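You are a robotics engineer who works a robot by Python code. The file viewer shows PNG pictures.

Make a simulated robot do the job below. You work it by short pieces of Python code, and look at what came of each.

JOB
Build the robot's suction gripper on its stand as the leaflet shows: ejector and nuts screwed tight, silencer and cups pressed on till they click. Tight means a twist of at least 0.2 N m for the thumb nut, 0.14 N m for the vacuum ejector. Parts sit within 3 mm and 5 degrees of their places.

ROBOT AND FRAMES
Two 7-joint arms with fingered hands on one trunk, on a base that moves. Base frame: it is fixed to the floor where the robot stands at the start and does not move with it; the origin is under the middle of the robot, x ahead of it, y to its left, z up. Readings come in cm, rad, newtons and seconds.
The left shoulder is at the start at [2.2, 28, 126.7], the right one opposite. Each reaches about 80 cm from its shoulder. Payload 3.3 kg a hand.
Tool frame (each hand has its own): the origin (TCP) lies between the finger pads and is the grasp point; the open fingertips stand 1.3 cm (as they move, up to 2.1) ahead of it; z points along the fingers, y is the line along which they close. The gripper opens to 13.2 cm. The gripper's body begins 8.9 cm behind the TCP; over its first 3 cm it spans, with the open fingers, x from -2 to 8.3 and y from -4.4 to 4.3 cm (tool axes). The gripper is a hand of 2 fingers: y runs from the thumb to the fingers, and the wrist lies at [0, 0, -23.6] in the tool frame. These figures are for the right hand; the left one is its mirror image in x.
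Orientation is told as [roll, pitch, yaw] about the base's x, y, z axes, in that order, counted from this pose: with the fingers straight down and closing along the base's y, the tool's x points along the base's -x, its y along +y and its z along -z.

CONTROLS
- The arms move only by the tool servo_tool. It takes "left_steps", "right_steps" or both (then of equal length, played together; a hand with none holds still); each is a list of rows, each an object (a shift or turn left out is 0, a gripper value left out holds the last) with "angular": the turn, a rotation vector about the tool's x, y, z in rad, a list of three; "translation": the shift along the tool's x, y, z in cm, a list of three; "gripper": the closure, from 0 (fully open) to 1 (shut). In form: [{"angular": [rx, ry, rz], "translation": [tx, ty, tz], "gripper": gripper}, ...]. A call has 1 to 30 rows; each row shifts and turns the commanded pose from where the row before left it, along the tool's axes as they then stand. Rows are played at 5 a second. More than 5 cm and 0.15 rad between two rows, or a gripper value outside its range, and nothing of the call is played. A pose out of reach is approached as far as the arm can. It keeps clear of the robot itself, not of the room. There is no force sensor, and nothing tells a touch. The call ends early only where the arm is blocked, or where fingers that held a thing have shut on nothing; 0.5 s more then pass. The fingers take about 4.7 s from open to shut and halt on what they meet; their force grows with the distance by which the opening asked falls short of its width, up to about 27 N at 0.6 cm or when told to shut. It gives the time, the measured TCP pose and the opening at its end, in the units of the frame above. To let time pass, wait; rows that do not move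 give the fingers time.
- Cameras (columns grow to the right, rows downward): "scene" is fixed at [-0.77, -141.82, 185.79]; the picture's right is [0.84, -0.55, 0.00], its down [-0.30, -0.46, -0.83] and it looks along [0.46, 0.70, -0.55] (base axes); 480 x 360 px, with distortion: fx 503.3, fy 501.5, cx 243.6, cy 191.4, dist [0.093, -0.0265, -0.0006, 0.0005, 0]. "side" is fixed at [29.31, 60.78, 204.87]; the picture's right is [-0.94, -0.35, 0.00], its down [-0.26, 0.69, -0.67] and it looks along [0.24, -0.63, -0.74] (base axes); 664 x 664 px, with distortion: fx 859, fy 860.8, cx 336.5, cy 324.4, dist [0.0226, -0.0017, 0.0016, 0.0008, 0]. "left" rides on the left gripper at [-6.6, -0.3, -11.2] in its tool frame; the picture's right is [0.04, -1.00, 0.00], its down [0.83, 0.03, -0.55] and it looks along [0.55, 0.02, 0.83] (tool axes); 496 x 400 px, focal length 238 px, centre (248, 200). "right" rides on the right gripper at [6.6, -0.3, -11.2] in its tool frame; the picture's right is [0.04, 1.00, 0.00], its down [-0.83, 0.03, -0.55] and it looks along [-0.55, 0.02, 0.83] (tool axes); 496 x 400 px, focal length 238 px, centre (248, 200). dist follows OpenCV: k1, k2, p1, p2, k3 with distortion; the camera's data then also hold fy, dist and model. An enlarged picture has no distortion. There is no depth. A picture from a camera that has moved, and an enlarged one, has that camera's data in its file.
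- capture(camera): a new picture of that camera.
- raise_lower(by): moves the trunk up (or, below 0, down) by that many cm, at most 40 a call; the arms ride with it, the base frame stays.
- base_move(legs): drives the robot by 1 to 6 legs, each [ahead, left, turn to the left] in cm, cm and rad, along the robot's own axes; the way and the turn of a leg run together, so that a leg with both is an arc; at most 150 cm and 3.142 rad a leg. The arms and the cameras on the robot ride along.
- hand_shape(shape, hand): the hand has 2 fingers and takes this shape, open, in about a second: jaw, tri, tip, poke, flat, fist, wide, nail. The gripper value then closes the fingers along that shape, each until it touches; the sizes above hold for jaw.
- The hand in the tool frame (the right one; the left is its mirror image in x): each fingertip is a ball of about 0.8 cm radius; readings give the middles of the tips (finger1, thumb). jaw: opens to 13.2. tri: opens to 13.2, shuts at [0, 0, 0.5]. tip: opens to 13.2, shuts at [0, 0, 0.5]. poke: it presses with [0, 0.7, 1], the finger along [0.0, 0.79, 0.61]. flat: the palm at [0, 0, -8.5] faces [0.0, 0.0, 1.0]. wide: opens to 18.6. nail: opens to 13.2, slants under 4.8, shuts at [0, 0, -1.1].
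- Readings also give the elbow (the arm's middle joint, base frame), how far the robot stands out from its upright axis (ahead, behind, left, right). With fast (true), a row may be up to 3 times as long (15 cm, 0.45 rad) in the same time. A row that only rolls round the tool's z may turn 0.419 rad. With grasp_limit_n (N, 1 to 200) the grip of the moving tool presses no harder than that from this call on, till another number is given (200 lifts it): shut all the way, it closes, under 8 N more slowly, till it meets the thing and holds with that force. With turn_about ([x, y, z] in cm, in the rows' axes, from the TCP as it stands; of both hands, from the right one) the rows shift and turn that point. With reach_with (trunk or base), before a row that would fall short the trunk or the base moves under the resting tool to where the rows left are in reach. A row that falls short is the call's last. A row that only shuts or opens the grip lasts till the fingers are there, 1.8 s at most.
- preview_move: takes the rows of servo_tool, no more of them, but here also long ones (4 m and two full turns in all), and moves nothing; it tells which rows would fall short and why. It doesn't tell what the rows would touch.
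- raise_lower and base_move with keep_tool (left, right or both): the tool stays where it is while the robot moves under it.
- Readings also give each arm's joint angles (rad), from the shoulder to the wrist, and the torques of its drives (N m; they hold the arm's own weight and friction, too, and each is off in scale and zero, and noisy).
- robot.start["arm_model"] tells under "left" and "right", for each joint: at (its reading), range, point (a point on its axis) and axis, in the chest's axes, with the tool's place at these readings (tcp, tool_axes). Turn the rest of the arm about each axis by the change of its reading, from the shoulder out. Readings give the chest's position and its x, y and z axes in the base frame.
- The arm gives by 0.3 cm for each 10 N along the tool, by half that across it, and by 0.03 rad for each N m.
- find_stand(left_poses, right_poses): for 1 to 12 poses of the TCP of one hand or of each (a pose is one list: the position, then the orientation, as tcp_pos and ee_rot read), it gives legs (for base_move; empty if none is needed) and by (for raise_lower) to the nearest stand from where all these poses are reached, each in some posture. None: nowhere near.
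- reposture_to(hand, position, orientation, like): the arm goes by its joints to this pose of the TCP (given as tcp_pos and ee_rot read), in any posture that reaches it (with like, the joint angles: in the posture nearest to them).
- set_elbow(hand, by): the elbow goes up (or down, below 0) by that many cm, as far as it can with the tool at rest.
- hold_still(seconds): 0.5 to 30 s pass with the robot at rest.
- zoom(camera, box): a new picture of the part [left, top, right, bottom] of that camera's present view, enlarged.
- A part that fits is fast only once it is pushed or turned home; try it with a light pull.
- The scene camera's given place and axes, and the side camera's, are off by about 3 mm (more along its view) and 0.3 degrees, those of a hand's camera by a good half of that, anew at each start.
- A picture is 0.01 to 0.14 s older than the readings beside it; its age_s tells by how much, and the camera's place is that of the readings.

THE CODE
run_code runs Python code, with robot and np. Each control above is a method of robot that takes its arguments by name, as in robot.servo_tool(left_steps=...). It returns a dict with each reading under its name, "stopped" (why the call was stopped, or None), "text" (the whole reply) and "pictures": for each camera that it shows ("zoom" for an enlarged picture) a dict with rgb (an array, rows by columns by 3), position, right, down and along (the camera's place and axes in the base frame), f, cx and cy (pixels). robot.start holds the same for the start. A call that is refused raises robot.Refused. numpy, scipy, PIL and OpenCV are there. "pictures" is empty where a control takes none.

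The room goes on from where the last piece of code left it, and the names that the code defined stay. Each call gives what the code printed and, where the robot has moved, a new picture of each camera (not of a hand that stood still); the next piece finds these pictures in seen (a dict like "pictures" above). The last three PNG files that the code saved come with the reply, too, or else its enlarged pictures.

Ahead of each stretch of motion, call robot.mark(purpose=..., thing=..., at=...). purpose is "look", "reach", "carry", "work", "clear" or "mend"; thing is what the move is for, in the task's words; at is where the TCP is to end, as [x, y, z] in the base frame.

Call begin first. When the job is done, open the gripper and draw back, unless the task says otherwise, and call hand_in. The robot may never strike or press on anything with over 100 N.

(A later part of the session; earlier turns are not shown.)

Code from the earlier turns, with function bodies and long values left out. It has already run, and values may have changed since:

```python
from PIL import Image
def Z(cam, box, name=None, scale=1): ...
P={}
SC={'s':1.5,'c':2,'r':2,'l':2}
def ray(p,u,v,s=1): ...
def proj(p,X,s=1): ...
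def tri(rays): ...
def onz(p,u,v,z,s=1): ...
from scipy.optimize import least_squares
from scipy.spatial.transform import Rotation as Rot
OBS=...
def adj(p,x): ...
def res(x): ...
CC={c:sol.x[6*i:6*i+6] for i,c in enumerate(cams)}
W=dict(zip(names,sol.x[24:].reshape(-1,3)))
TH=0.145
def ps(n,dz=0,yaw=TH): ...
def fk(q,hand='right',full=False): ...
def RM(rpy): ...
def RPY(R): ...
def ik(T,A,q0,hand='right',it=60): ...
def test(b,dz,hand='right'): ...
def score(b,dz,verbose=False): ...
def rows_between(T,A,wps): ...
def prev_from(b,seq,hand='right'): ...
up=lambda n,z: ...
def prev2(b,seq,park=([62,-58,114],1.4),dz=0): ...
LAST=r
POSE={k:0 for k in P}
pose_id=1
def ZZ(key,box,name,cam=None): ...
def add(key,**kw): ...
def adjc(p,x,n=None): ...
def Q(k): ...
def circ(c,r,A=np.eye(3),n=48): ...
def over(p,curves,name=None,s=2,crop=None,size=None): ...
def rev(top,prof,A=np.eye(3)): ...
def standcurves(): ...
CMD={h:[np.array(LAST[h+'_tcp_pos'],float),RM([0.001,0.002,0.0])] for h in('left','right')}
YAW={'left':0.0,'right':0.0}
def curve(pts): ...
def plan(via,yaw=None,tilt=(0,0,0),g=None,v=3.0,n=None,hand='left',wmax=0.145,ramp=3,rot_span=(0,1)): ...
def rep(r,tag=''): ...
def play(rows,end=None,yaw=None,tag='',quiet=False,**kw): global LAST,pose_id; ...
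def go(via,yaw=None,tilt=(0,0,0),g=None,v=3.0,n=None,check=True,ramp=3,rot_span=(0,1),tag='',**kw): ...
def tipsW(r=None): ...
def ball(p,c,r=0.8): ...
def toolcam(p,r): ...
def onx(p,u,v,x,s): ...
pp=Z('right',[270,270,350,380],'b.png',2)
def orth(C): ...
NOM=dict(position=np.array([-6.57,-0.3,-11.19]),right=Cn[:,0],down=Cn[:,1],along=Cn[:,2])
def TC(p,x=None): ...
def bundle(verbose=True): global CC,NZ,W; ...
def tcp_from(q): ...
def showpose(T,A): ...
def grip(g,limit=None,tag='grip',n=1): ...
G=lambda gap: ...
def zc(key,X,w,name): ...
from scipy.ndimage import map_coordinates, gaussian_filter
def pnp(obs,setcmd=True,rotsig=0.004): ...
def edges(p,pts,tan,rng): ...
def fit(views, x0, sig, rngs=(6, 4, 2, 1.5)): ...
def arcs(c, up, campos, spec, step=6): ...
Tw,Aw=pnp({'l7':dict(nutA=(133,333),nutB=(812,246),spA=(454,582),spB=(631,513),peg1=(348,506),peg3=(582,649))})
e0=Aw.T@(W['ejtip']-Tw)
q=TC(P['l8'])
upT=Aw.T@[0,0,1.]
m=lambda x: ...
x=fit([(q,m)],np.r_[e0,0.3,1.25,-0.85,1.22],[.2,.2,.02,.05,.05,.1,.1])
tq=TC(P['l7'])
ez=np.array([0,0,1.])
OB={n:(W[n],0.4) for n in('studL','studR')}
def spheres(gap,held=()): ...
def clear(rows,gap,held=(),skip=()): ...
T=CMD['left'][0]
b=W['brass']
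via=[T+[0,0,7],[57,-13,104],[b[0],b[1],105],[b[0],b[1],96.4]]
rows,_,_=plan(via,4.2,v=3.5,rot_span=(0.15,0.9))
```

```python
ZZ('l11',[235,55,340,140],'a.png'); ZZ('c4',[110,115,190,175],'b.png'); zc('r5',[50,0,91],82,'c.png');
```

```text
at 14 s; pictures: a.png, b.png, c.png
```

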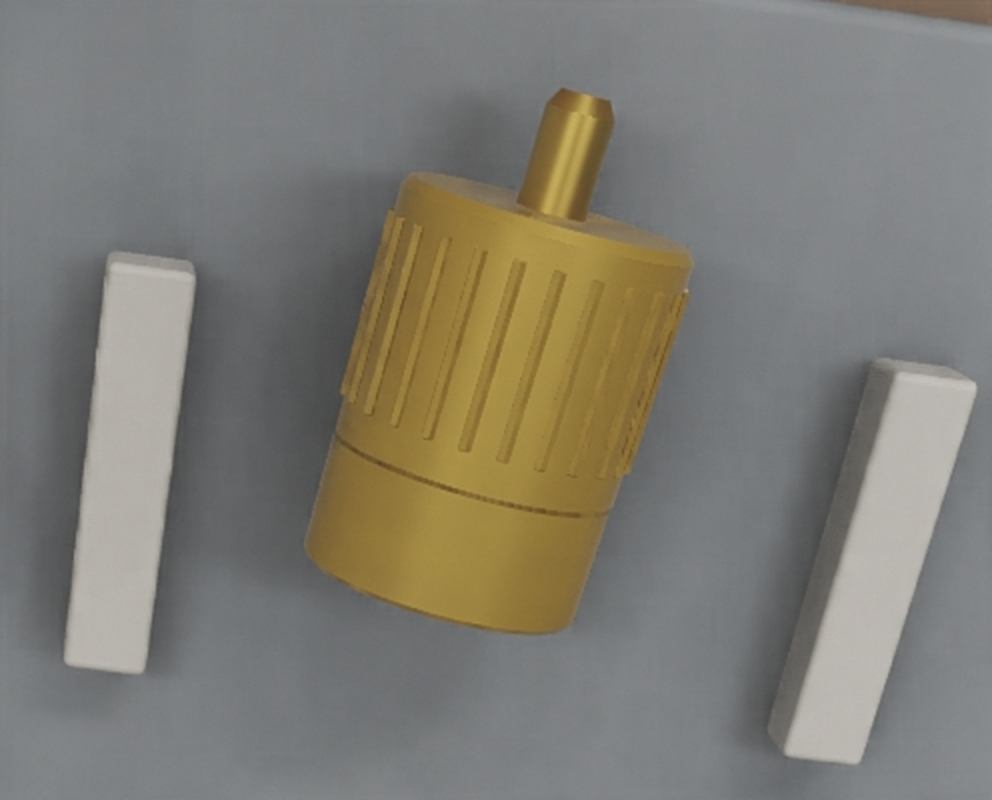

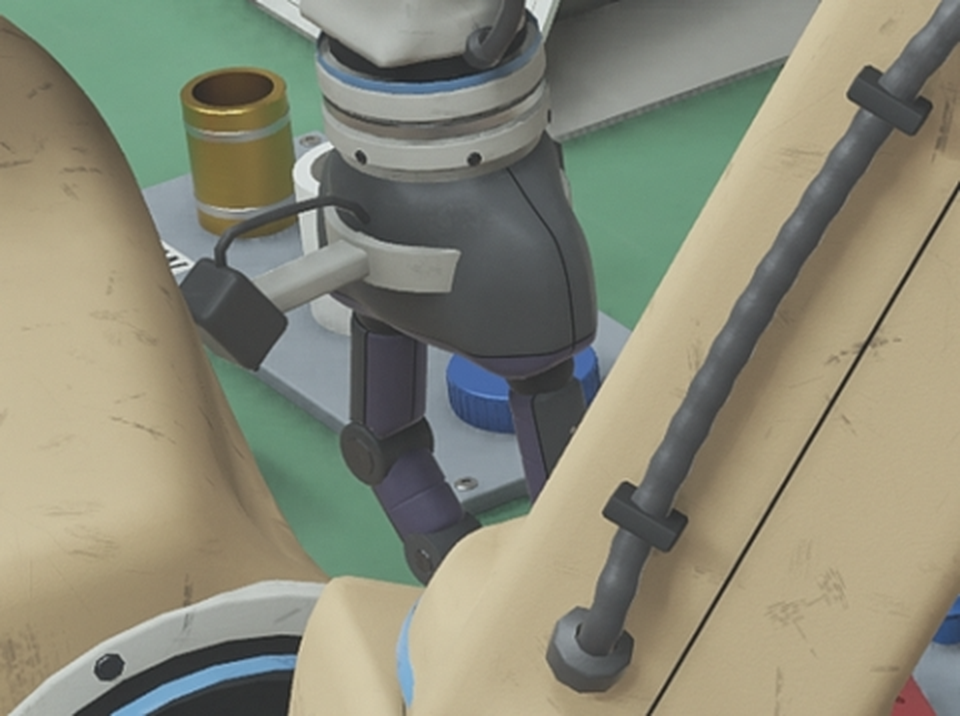

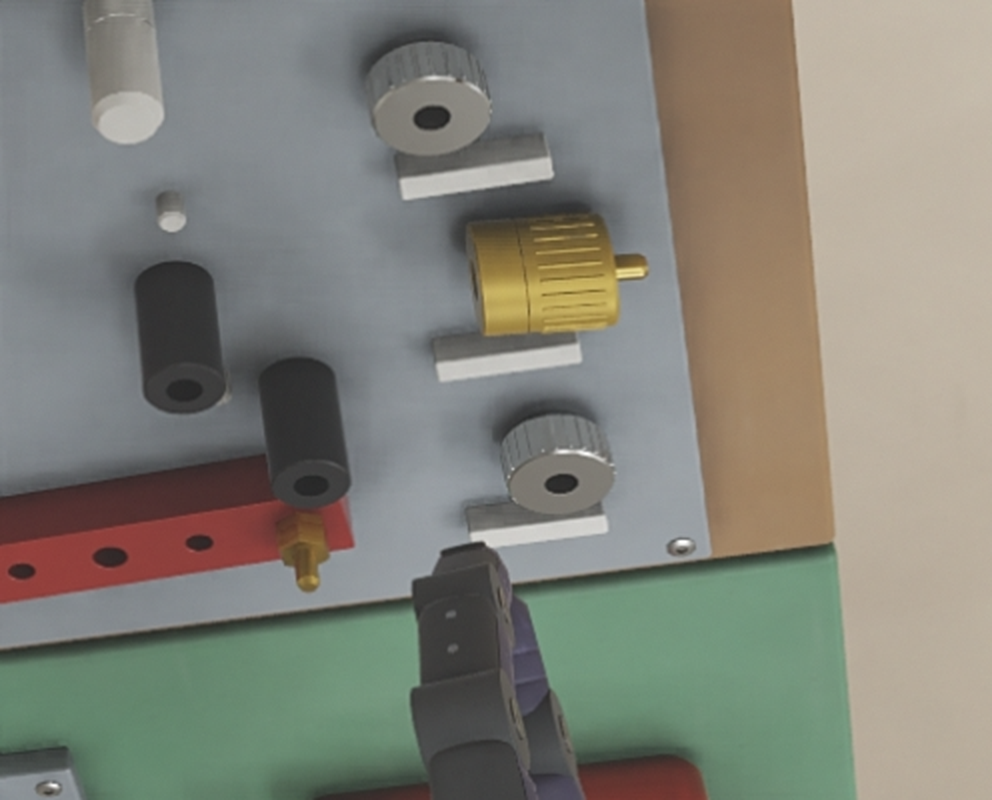

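```python
Tw,Aw=pnp({'l9':dict(tsNR=(48,61),tsNL=(941,193),nutA=(268,267),nutB=(742,278),sil=(153,461),spB=(588,457),peg3=(497,608),peg2=(539,469))})
pnp({'r5':dict(nutA=(431,117),nutB=(561,483),spA=(184,389),spB=(310,485),tsNL=(682,547),peg1=(172,222),Ac=(110,557),sil=(127,120))})
tip,e=tri([ray(Q('l11'),587,94,2),ray(Q('s6'),609,477,1.5),ray(Q('r5'),646,264,2)]); print(tip,e)
bot,e=tri([ray(Q('l11'),437,590,2),ray(Q('s6'),379,410,1.5),ray(Q('r5'),474,280,2)]); print(bot,e,np.linalg.norm(tip-bot))
ax=bot-tip; ax[2]=0; ax/=np.linalg.norm(ax); az=np.arctan2(ax[1],ax[0]); print('az',az)
for uv in [(110,267),(195,277),(65,664),(147,673),(893,371),(975,385),(787,755),(862,763)]:
    X=onz(Q('l11'),*uv,87.7,2); print(X, (X-tip)@ax, (X-tip)@np.cross(ez,ax))
def fingerdir(yaw): return np.array([-np.sin(yaw),np.cos(yaw),0])
side=np.cross(ez,ax); c=tip+ax*2.3
for dz in (0,8,14,20):
  for lean in (25,35,45):
    out=[]
    A1=Rot.from_rotvec(-side*np.radians(lean)).as_matrix()@RM([0,0,az+np.pi]); A2=Rot.from_rotvec(side*np.radians(90-lean)).as_matrix()@RM([0,0,az+np.pi])
    o=np.array([0,0,dz]); wps=[(c-A1[:,2]*4.5-o,A1),(c-A1[:,2]*0.5-o,A1),(c+[0,0,2]-A2[:,2]*0.5-o,A2)]
    pv=robot.preview_move(left_steps=rows_between(*CMD['left'],wps)); print(dz,lean,A1[:,2],pv.get('left hand would fall short'))
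```

```text
pnp res [-0.1  0.5  0.8  1.1  1.7 -1.1 -0.5 -0.8 -1.1  2.1 -0.8 -0.6  0.2 -0.6 -0.1  0. ] nz [ 0.186 -0.094  0.157] [-0.548  0.252 -0.076]
seen tcp [52.125 -3.497 98.726] minus cmd [ 0.175  0.033 -0.024] minus read [ 0.175  0.033 -0.024] rot-cmd mrad [-0.7  2.6 -0.6]
pnp res [-0.3 -0.4  0.2 -0.  -0.1  0.9  0.6 -0.2 -0.4  0.5 -0.5 -1.2 -0.  -0.3  0.4  0.6] nz [ 0.022 -0.003  0.022] [ 0.75  -0.223 -2.825]
[46.26  -0.903 88.341] [np.float64(0.018257988406758994), np.float64(0.01885786959335659), np.float64(0.036847239034800076)]
[50.339 -0.725 88.389] [np.float64(0.07361199639627221), np.float64(0.06665762500656415), np.float64(0.008290055579530779)] 4.0829191831898894
az 0.04385780436692567
[48.686 -4.37  87.7  ] 2.2718169104143424 -3.5694421177519513
[48.561 -3.615 87.7  ] 2.1795723380070724 -2.810156023695369
[52.203 -3.864 87.7  ] 5.806942792302541 -3.218285842929172
[52.072 -3.066 87.7  ] 5.711330509907144 -2.4153023030223677
[47.601  2.753 87.7  ] 1.5001359714566767 3.5938205880132013
[47.509  3.53  87.7  ] 1.4418066598678887 4.374677952698591
[51.142  3.333 87.7  ] 5.062564350331763 4.018576035351028
[51.015  4.093 87.7  ] 4.969467949016857 4.782899411563287
0 25 [ 0.422  0.019 -0.906] row 1, 2, 3 (row 1: joint 4 at its end (1 is at the shoulder); short by 7.1 cm and 0.419 rad; no clear posture reaches the last pose from here; it does with the base 10.0 cm ahead and 0.0 to the left; it does with the tool turned by [0.105, 0.0, -0.244] rad about the base axes; with reach_with the robot looks for a place from which the rows are in reach)
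0 35 [ 0.573  0.025 -0.819] row 1, 2, 3 (row 1: joint 4 at its end (1 is at the shoulder); short by 8.2 cm and 0.559 rad; the last pose is in reach with the trunk moved by -5.0 cm; with reach_with the robot looks for a place from which the rows are in reach)
0 45 [ 0.706  0.031 -0.707] row 1, 2, 3 (row 1: joint 4 at its end (1 is at the shoulder); short by 9.0 cm and 0.733 rad; another posture of the arm reaches the last pose; with reach_with the robot looks for a place from which the rows are in reach)
8 25 [ 0.422  0.019 -0.906] row 1, 3 (row 1: joint 3, 4 at its end (1 is at the shoulder); short by 11.4 cm and 0.384 rad; no clear posture reaches the last pose from here; it does with the base 10.0 cm ahead and 0.0 to the left; it does with the tool turned by [0.087, -0.175, -0.175] rad about the base axes; with reach_with the robot looks for a place from which the rows are in reach)
8 35 [ 0.573  0.025 -0.819] row 1, 2, 3 (row 1: joint 4 at its end (1 is at the shoulder); short by 13.6 cm and 0.559 rad; the last pose is in reach with the trunk moved by -10.0 cm; with reach_with the robot looks for a place from which the rows are in reach)
8 45 [ 0.706  0.031 -0.707] row 1, 2, 3 (row 1: joint 4 at its end (1 is at the shoulder); short by 14.7 cm and 0.716 rad; another posture of the arm reaches the last pose; with reach_with the robot looks for a place from which the rows are in reach)
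14 25 [ 0.422  0.019 -0.906] row 3 (row 3: joint 3 at its end (1 is at the shoulder); short by 0.4 cm and 0.384 rad; the last pose is in reach with the trunk moved by -50.0 cm; with reach_with the robot looks for a place from which the rows are in reach)
14 35 [ 0.573  0.025 -0.819] row 1, 3 (row 1: joint 3, 4 at its end (1 is at the shoulder); short by 16.9 cm and 0.524 rad; another posture of the arm reaches the last pose; with reach_with the robot looks for a place from which the rows are in reach)
14 45 [ 0.706  0.031 -0.707] row 1, 2 (row 1: joint 3, 4 at its end (1 is at the shoulder); short by 18.6 cm and 0.698 rad; another posture of the arm reaches the last pose; with reach_with the robot looks for a place from which the rows are in reach)
20 25 [ 0.422  0.019 -0.906] row 3 (row 3: joint 3 at its end (1 is at the shoulder); short by 0.6 cm and 0.489 rad; no clear posture reaches the last pose from here; it does with the base 10.0 cm ahead and 0.0 to the left and the trunk moved by -15.0; it does with the tool turned by [0.017, -0.524, 0.0] rad about the base axes; with reach_with the robot looks for a place from which the rows are in reach)
20 35 [ 0.573  0.025 -0.819] row 3 (row 3: joint 3 at its end (1 is at the shoulder); short by 0.4 cm and 0.297 rad; the last pose is in reach with the trunk moved by -5.0 cm; with reach_with the robot looks for a place from which the rows are in reach)
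20 45 [ 0.706  0.031 -0.707] row 1, 2, 3 (row 1: joint 3, 4 at its end (1 is at the shoulder); short by 22.8 cm and 0.681 rad; another posture of the arm reaches the last pose; with reach_with the robot looks for a place from which the rows are in reach)
at 14 s; pictures: scene, side
```

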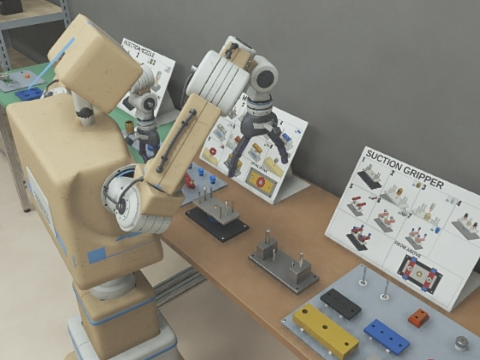

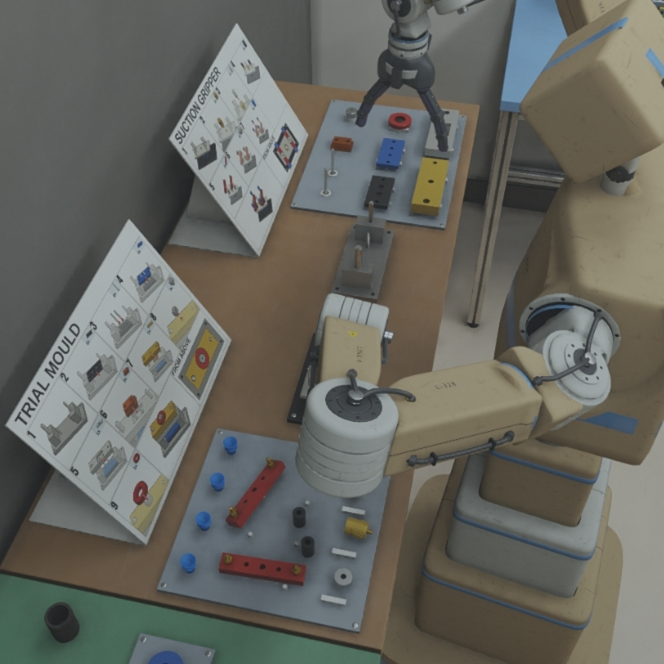

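```python
T,A=CMD['left']; q=Q('r5')
tw=[T+A@np.array(t) for t in LAST['left_fingertips']]
i1=over(q,[ball(q,t) for t in tw]+[np.array([T+A@[0,y,z] for y,z in [(2.3+.9,-1.3),(3.8+1,-4.5)]])],None,4,tw[0],(500,600))
T2,A2=tcp_from(Q('l5')); q=adjc(pp,CC['r'],NZ[('r',2)])
tw=[T2+A2@np.array(t) for t in [[-0.01,3.04,0.53],[-0.06,-3.01,0.42]]]
i2=over(q,[ball(q,t) for t in tw]+[W['ejtip'],W['spA'],W['spB']],None,6,tw[0],(500,600))
Image.fromarray(np.hstack([i1,i2])).save('a.png')
q=TC(P['l10']); over(q,[ball(q,np.array(t)) for t in LAST['left_fingertips']],'b.png')
q=TC(P['l8']); over(q,[ball(q,np.array(t)) for t in [[0.04, 1.88, 0.51], [0.0, -1.86, 0.44]]],'c.png');
```

```text
at 14 s; pictures: a.png, b.png, c.png
```

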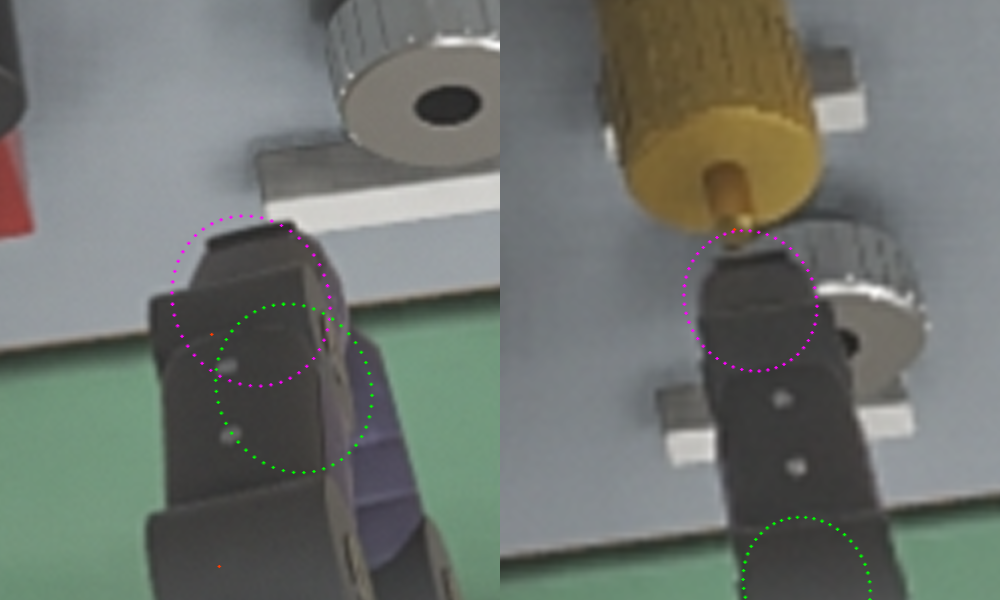

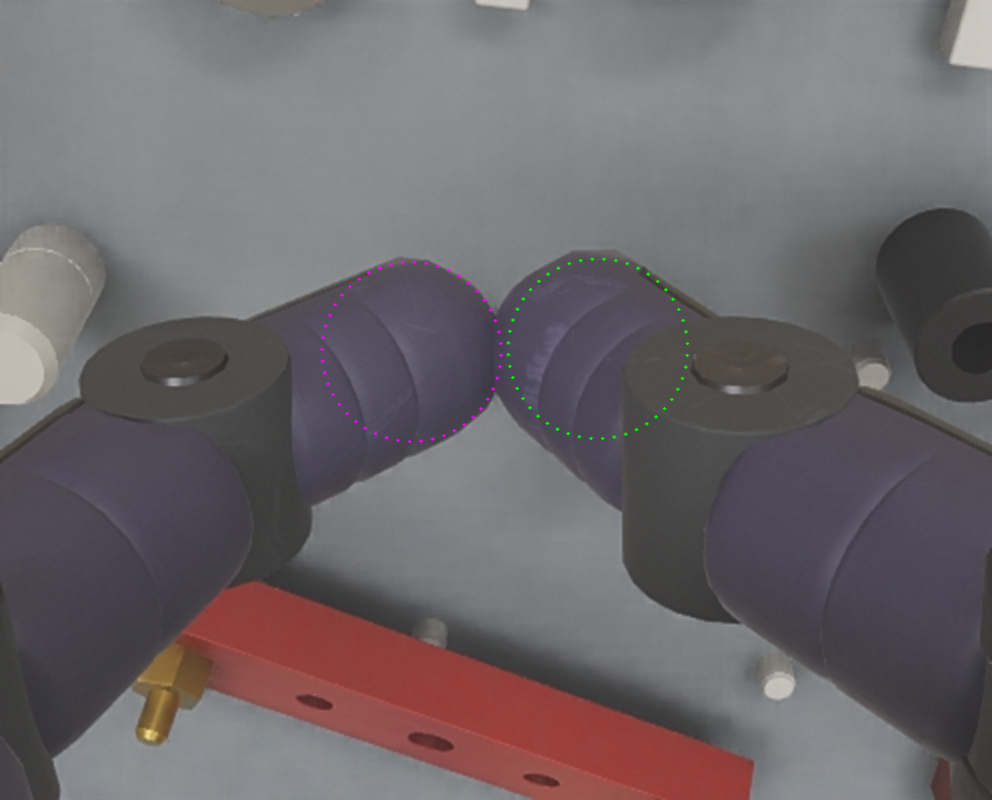

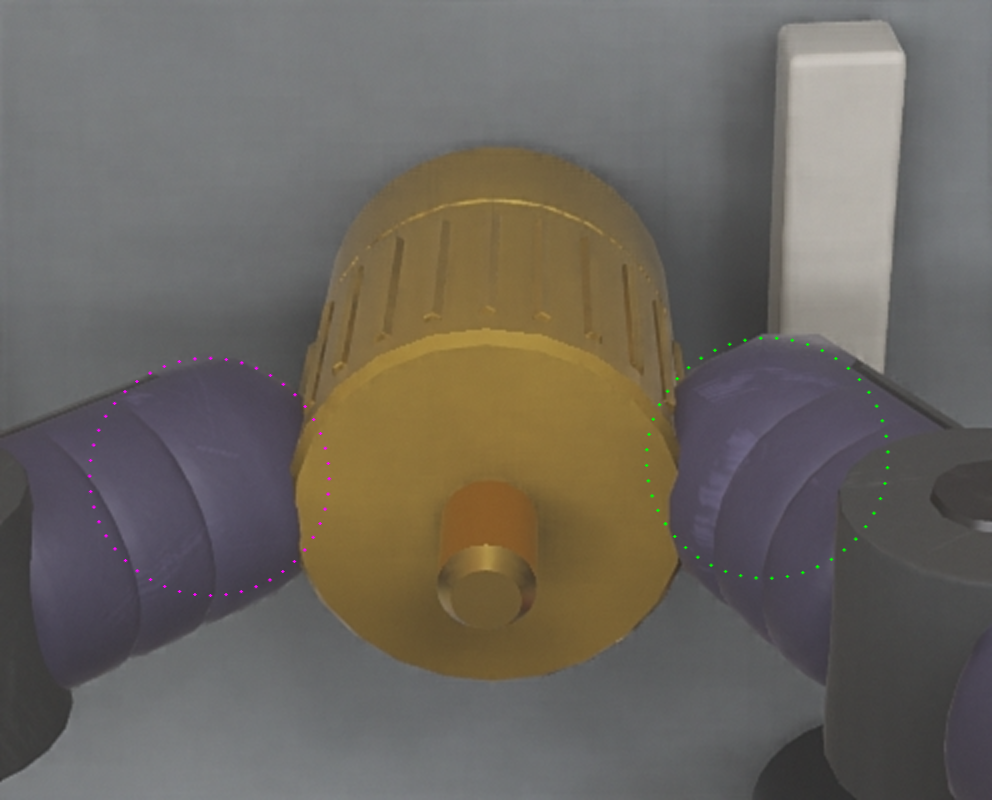

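```python
P['r4b']=pp; POSE['r4b']=2
add('r4b',spA=(236,160),spB=(311,217),tsNL=(535,255),Ac=(191,262),Af=(137,271),An=(244,254),peg1=(228,60),peg3=(89,187),ejtip=(432,179))
q=Q('r4b')
print({n:np.round(proj(q,W[n],2)-OBS[n]['r4b'],1) for n in OBS if 'r4b' in OBS[n]})
for uv,y in [((446,236),5.3),((451,258),5.6),((472,360),5.7),((483,412),5.2),((497,474),4.2),((537,681),3.5),((436,187),3.2)]:
    o,d=ray(q,*uv,2); o=A2.T@(o-T2); d=A2.T@d; print(uv,o+d*(y-o[1])/d[1])
q=Q('r5')
for uv,y in [((451,614),3.5),((453,648),3.95),((462,547),0.8)]:
    o,d=ray(q,*uv,2); o=A.T@(o-T); d=A.T@d; print(uv,o+d*(y-o[1])/d[1],d)
# thumb's middle knuckle cap and distal cap: seen by the scene camera and the hand camera
for a,b_ in [((370,455),(668,552)),((423,556),(479,466))]:
    X,e=tri([ray(Q('c4'),*a,2),ray(Q('l9'),*b_,2)]); print(A.T@(X-T),e)
print(TC(P['l9'])['position'])
ZZ('r6',[272,292,355,359],'a.png');
```

```text
{'ejtip': array([-1.5, -0.1]), 'spA': array([-0.5,  1.4]), 'spB': array([0.6, 1.6]), 'tsNL': array([-0.1,  1.8]), 'Ac': array([-0.2, -0.4]), 'Af': array([ 0.4, -0.6]), 'An': array([ 0.7, -0.8]), 'peg1': array([ 0.2, -0.5]), 'peg3': array([0.8, 0.8])}
(446, 236) [-0.097  5.3   -2.289]
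(451, 258) [-0.108  5.6   -3.312]
(472, 360) [-0.104  5.7   -6.976]
(483, 412) [-0.119  5.2   -8.413]
(497, 474) [-0.17   4.2   -9.857]
(537, 681) [ -0.099   3.5   -15.391]
(436, 187) [-0.131  3.2    1.05 ]
(451, 614) [-0.151  3.5   -1.835] [ 0.158 -0.844  0.513]
(453, 648) [-0.16   3.95  -2.781] [ 0.16  -0.848  0.505]
(462, 547) [-0.118  0.8    1.177] [ 0.149 -0.836  0.528]
[-0.753 -4.162 -3.969] [np.float64(0.09891680896843738), np.float64(0.09891680896842266)]
[-1.03  -1.877 -1.738] [np.float64(0.0014439372632155155), np.float64(0.0014439372631890152)]
[ -6.415  -0.47  -11.097]
at 14 s; pictures: a.png
```

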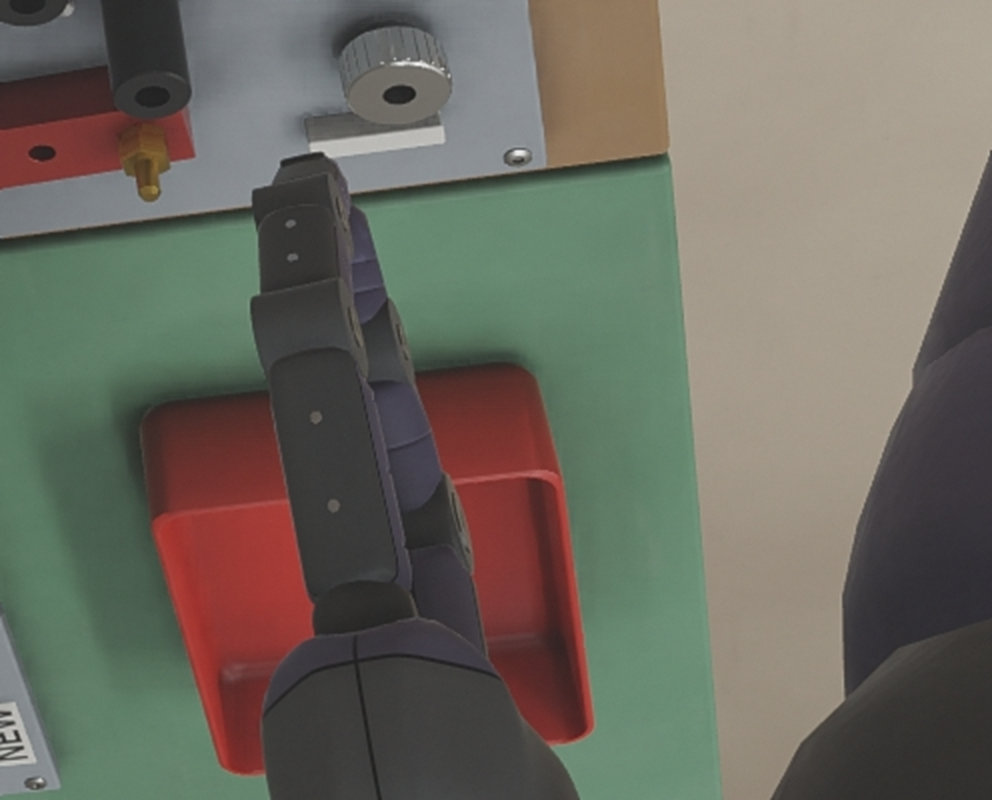

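```python
def setHE(pos):
    C=np.array([NOM['right'],NOM['down'],NOM['along']]).T; x=CC['l'].copy(); x[:3]=C.T@(np.array(pos)-NOM['position']); return x
HEX=setHE([-6.30,-0.46,-10.90])
def TC(p,x=None):
    q=dict(p); q.update(NOM); return adjc(q,HEX if x is None else x)
Tw,Aw=tcp_from(Q('l9')); showpose(Tw,Aw); CMD['left']=[Tw,Aw]
c=tip+ax*2.15; c[2]=88.35
for back in (10,13,16,19):
    o=np.array([-back,0,0.]); wps=[]
    Rl=Rot.from_rotvec(-side*np.radians(45)).as_matrix()
    A1=Rl@RM([0,0,az+np.pi])
    wps=[(c-A1[:,2]*4.5-o,A1),(c-A1[:,2]*0.5-o,A1),(c+[0,0,2]-A1[:,2]*0.5-o,A1),(c+[1,0,3]-A1[:,2]*0.5-o,Rl@RM([0,0,az+1.57])),(c+[2,0,1]-A1[:,2]*0.5-o,Rl@RM([0,0,az])),(c+[2,0,1]-o,RM([0,0,az]))]
    pv=robot.preview_move(left_steps=rows_between(*CMD['left'],wps)); print(back,pv.get('left hand would fall short'))
```

```text
seen tcp [52.012 -3.522 98.923] minus cmd [-0.113 -0.025  0.197] minus read [0.062 0.008 0.173] rot-cmd mrad [0. 0. 0.]
10 row 1, 2, 3, 4, 5 (row 1: joint 4 at its end (1 is at the shoulder); short by 6.7 cm and 0.663 rad; another posture of the arm reaches the last pose; with reach_with the robot looks for a place from which the rows are in reach)
13 row 1, 2 (row 1: joint 3, 4 at its end (1 is at the shoulder); short by 6.5 cm and 0.559 rad; another posture of the arm reaches the last pose; with reach_with the robot looks for a place from which the rows are in reach)
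16 row 1 (row 1: the arm can't take that pose from this posture; short by 0.6 cm and 0.035 rad; another posture of the arm reaches the last pose; with reach_with the robot looks for a place from which the rows are in reach)
19 None
at 14 s; pictures: scene, side
```

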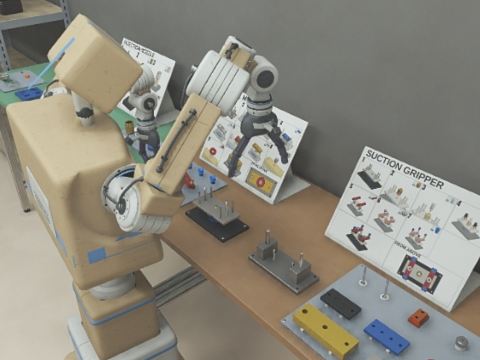

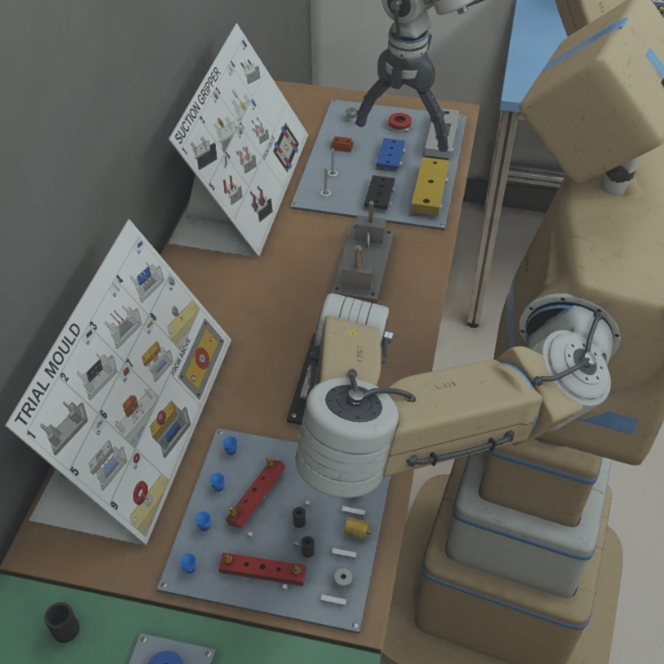

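```python
robot.mark(purpose="mend",thing="vacuum ejector",at=[float(v) for v in c])
def based(legs,**kw):
    global LAST,pose_id
    r=robot.base_move(legs=legs,**kw); LAST=r; pose_id+=1
    for h in('left','right'): CMD[h]=[np.array(r[h+'_tcp_pos'],float),RM(r[h+'_ee_rot'])]
    print('base',r['robot x, y, heading'],r['left_tcp_pos'],r['stopped']); return r
based([[-20,0,0]])
LEAN=-side*np.radians(45); A1=Rot.from_rotvec(LEAN).as_matrix()@RM([0,0,az+np.pi])
r=go([[41,-1.5,96.5],c-A1[:,2]*3.8+side*0.2],az+np.pi,LEAN,g=G(3.8),n=9)
print(r['left_joint angles'],r['left_elbow'])
ZZ('l12',[70,50,430,340],'a.png'); zc('s7',c,110,'b.png'); zc('c5',c,80,'c.png');
```

```text
base [4.2, -34.38, -0.002] [31.67, -3.48, 98.7] None
 t 18.1 tcp [45.74 -0.59 90.95] d [ 0.025  0.137 -0.087] drot [-1.  6.  3.] yaw 3.19 gap 3.75 tq [8.53, 0.87, 4.38, 1.21, 0.74, -0.25, -0.11] 
[1.463, 1.136, -2.178, 2.234, -0.216, -1.023, 0.459] [20.3, 18.76, 123.33]
at 18 s; pictures: scene, right, left, side, a.png, b.png, c.png
```

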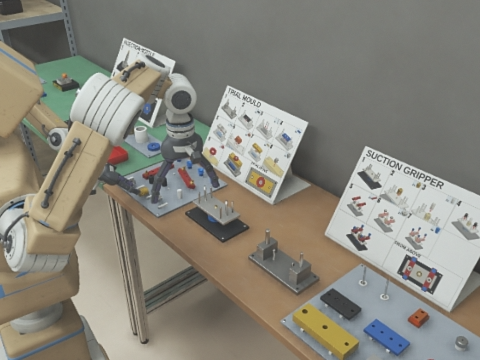

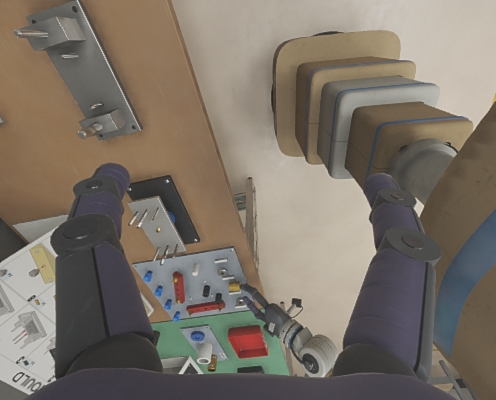

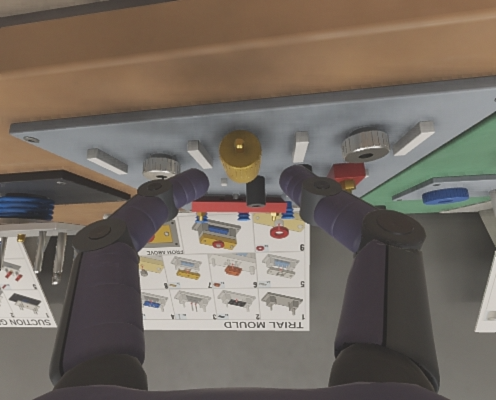

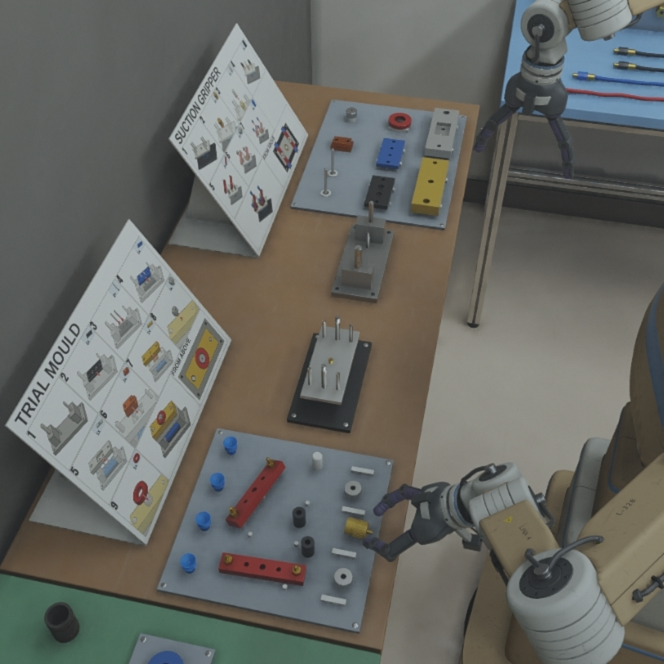

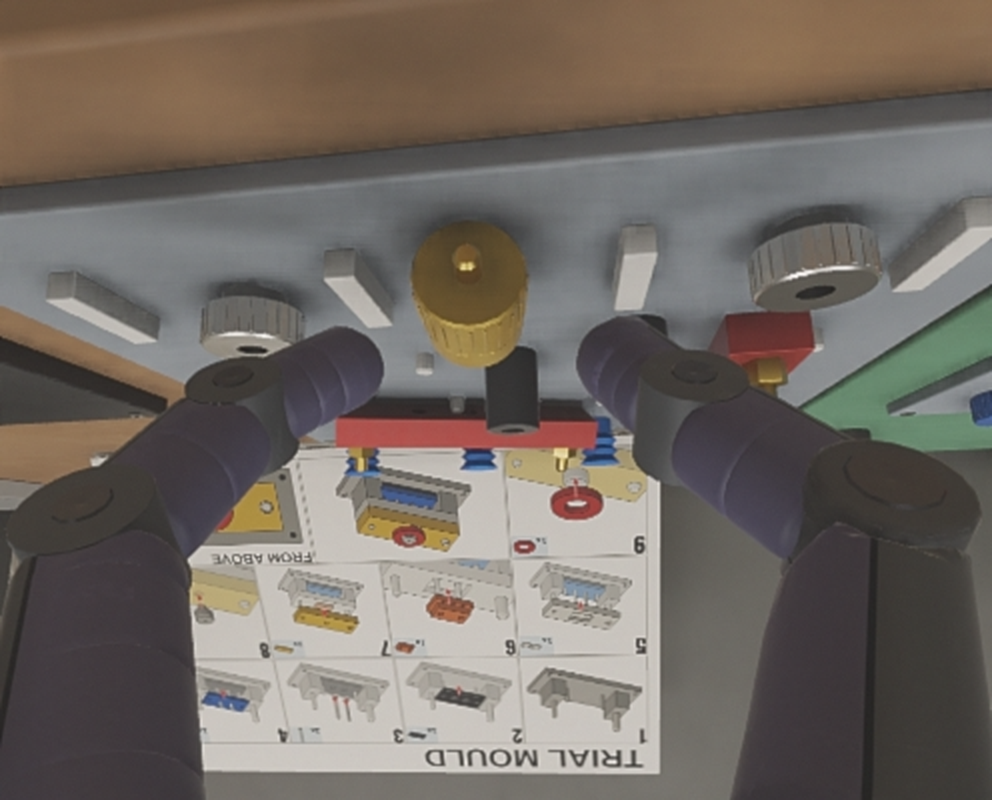

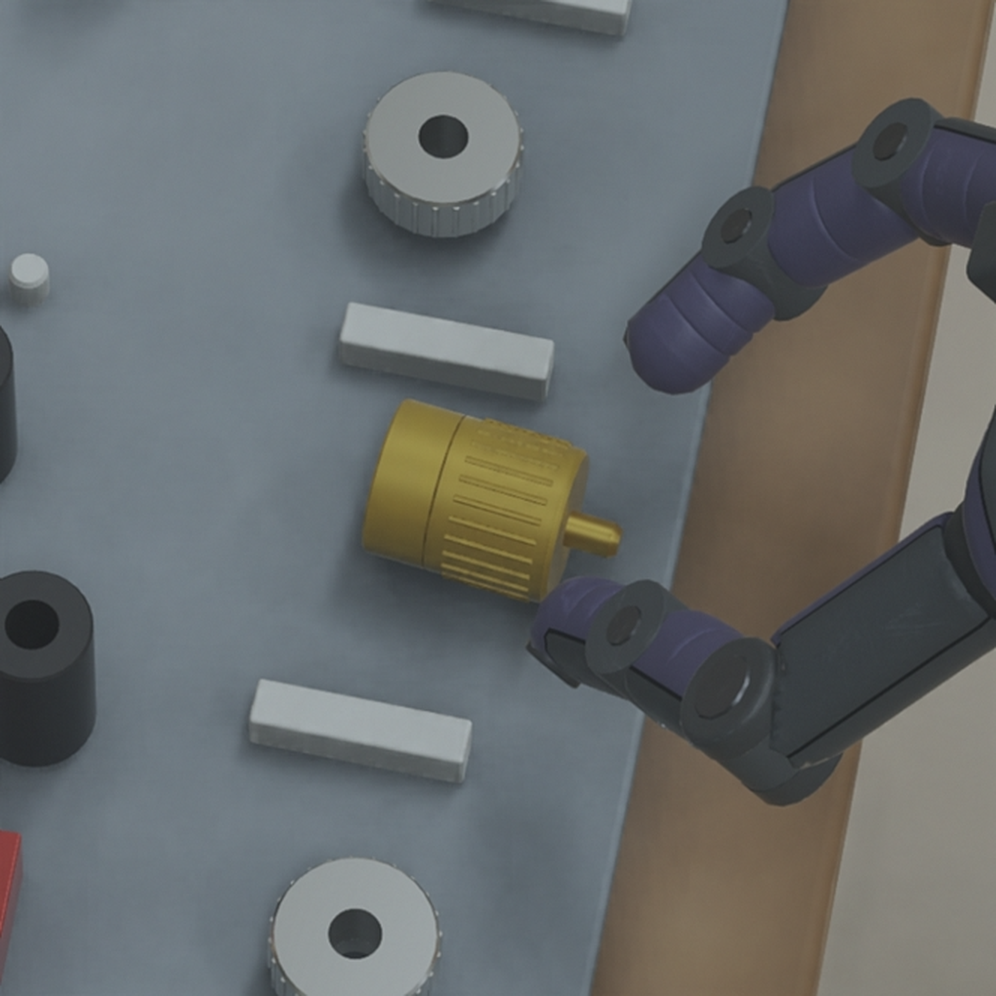

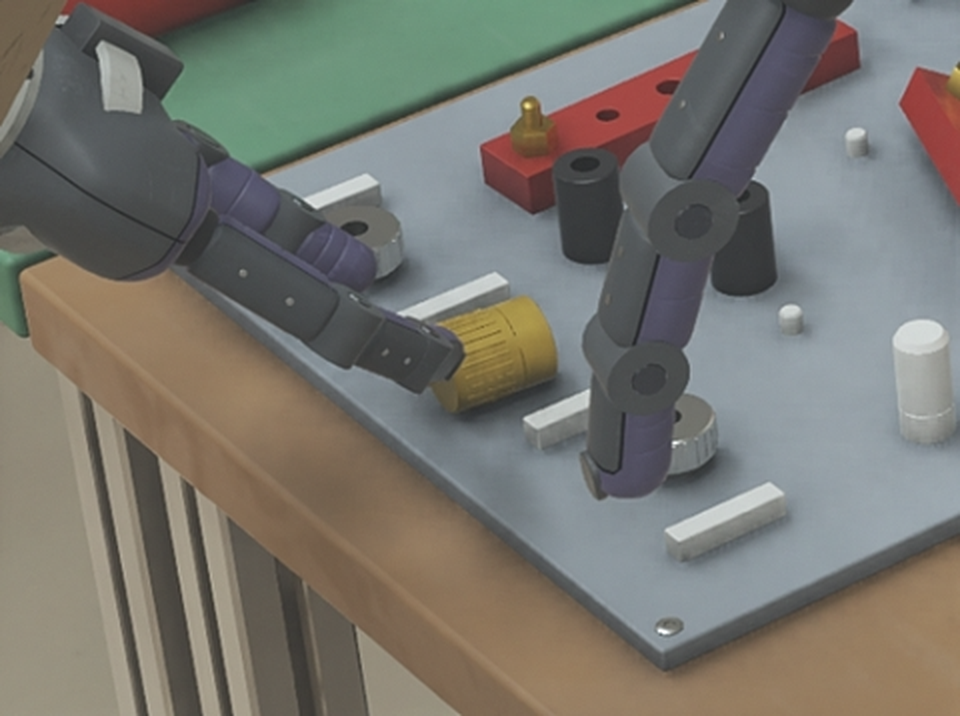

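```python
W['lying']=tip
Tw,Aw=pnp({'l12':dict(nutA=(252,349),nutB=(815,292),spA=(513,429),peg1=(425,373),lying=(467,254))})
tw=[Tw+Aw@np.array(t) for t in LAST['left_fingertips']]; print(tw,LAST['left_fingertips'])
Ae=np.array([side,ez,-ax]).T
ims=[]
for k,s in(('s7',2),('c5',4)):
    q=Q(k); ims.append(over(q,[ball(q,t) for t in tw]+rev(tip,[(1.3,-0.95),(1.3,-4.05)],Ae),None,s,(tw[0]+tw[1])/2+ax,(600,640)))
Image.fromarray(np.hstack(ims)).save('a.png')
ZZ('l13',[170,110,320,231],None); q=Q('l13'); over(q,[ball(q,t) for t in tw]+rev(tip,[(0.2,0),(1.3,-0.95),(1.3,-4.05)],Ae),'b.png');
```

```text
pnp res [ 1.2  0.6  0.1 -0.1  0.1  1.2 -0.6 -2.2 -0.7 -0.1] nz [ 0.287 -0.013  0.05 ] [-0.596  0.571  2.943]
seen tcp [45.704 -0.704 91.095] minus cmd [-0.011  0.023  0.058] minus read [-0.036 -0.114  0.145] rot-cmd mrad [0.1 6.7 7.6]
[array([46.217, -3.431, 90.675]), array([45.91 ,  1.99 , 90.719])] [[-0.03, 2.75, 0.56], [-0.02, -2.68, 0.51]]
at 18 s; pictures: a.png, b.png
```

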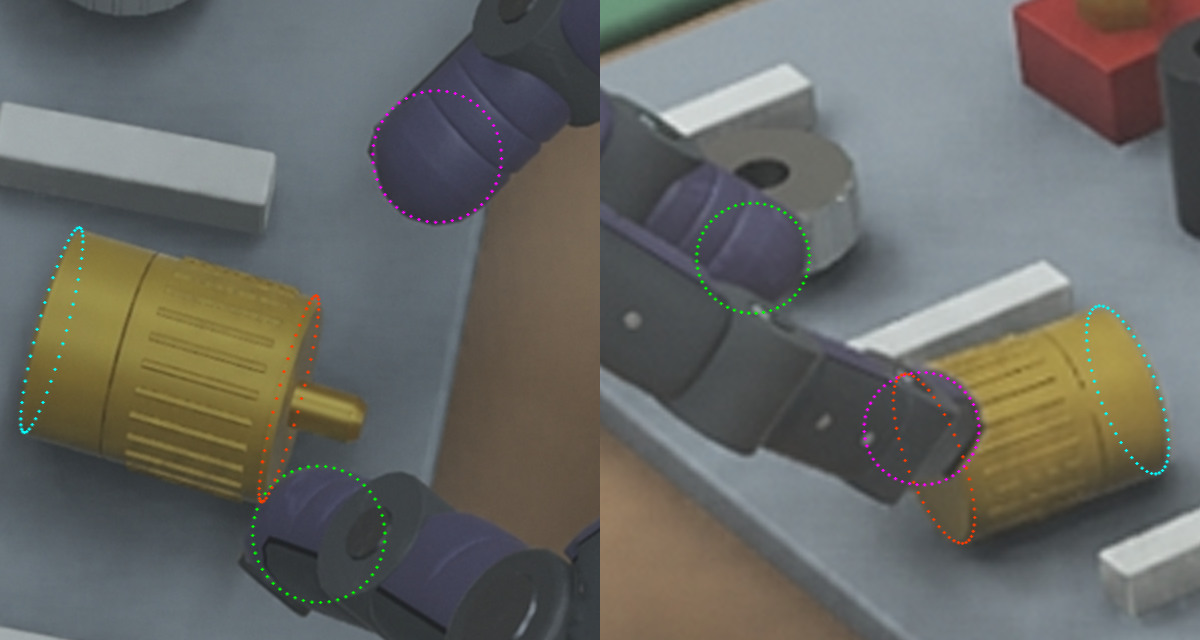

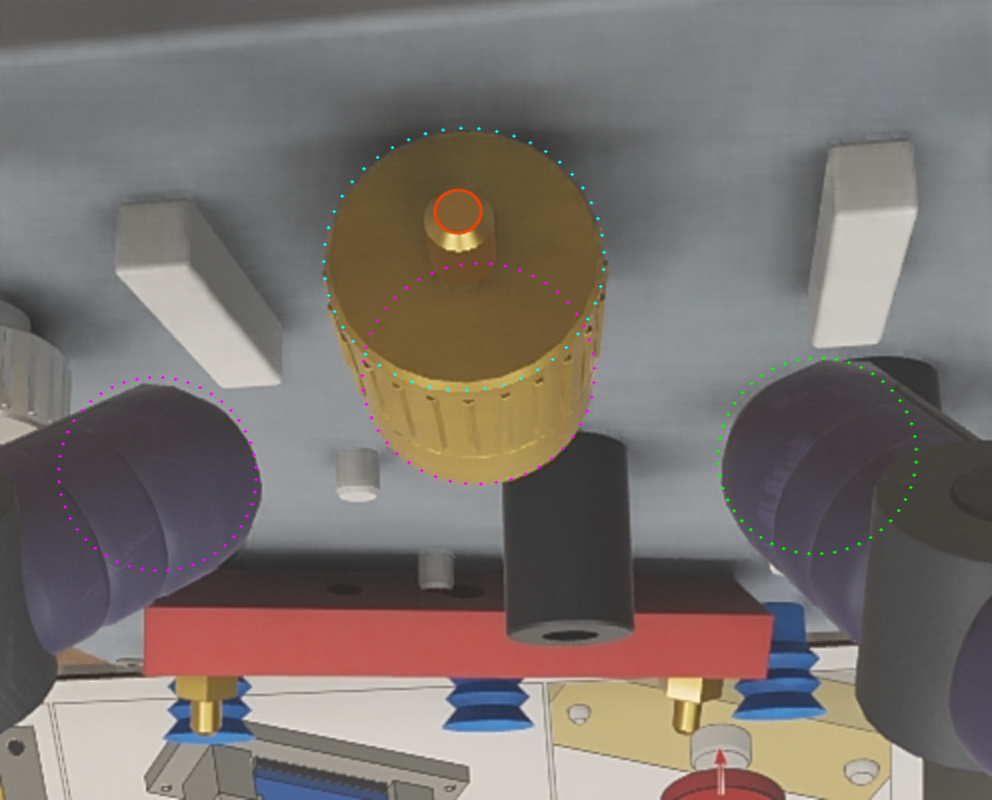

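```python
c=tip+ax*1.98+side*0.12; c[2]=88.33
go([c-A1[:,2]*0.5],az+np.pi,LEAN,g=G(3.25),v=1.0)
r=grip(1,5)
ZZ('l14',[170,110,320,231],'a.png'); zc('s8',c,110,'b.png'); print(robot.capture(camera='left')['text'])
```

```text
t 19.7 tcp [47.89 -0.79 88.67] d [ 0.01  -0.078 -0.014] drot [ 2.  1. -7.] yaw 3.19 gap 3.19 tq [9.33, 0.14, 4.8, 0.56, 0.78, -0.08, -0.11] 
grip t 20.8 tcp [48.01 -0.86 88.53] d [ 0.13  -0.148 -0.154] drot [ 3.  2. -6.] yaw 3.19 gap 2.36 tq [9.87, 0.55, 4.98, 1.33, 0.96, -0.35, -0.13] 
tips [[0.03, 1.76, 0.45], [0.03, -2.02, 0.43]]
taken
at 21 s; pictures: scene, left, side, a.png, b.png
```

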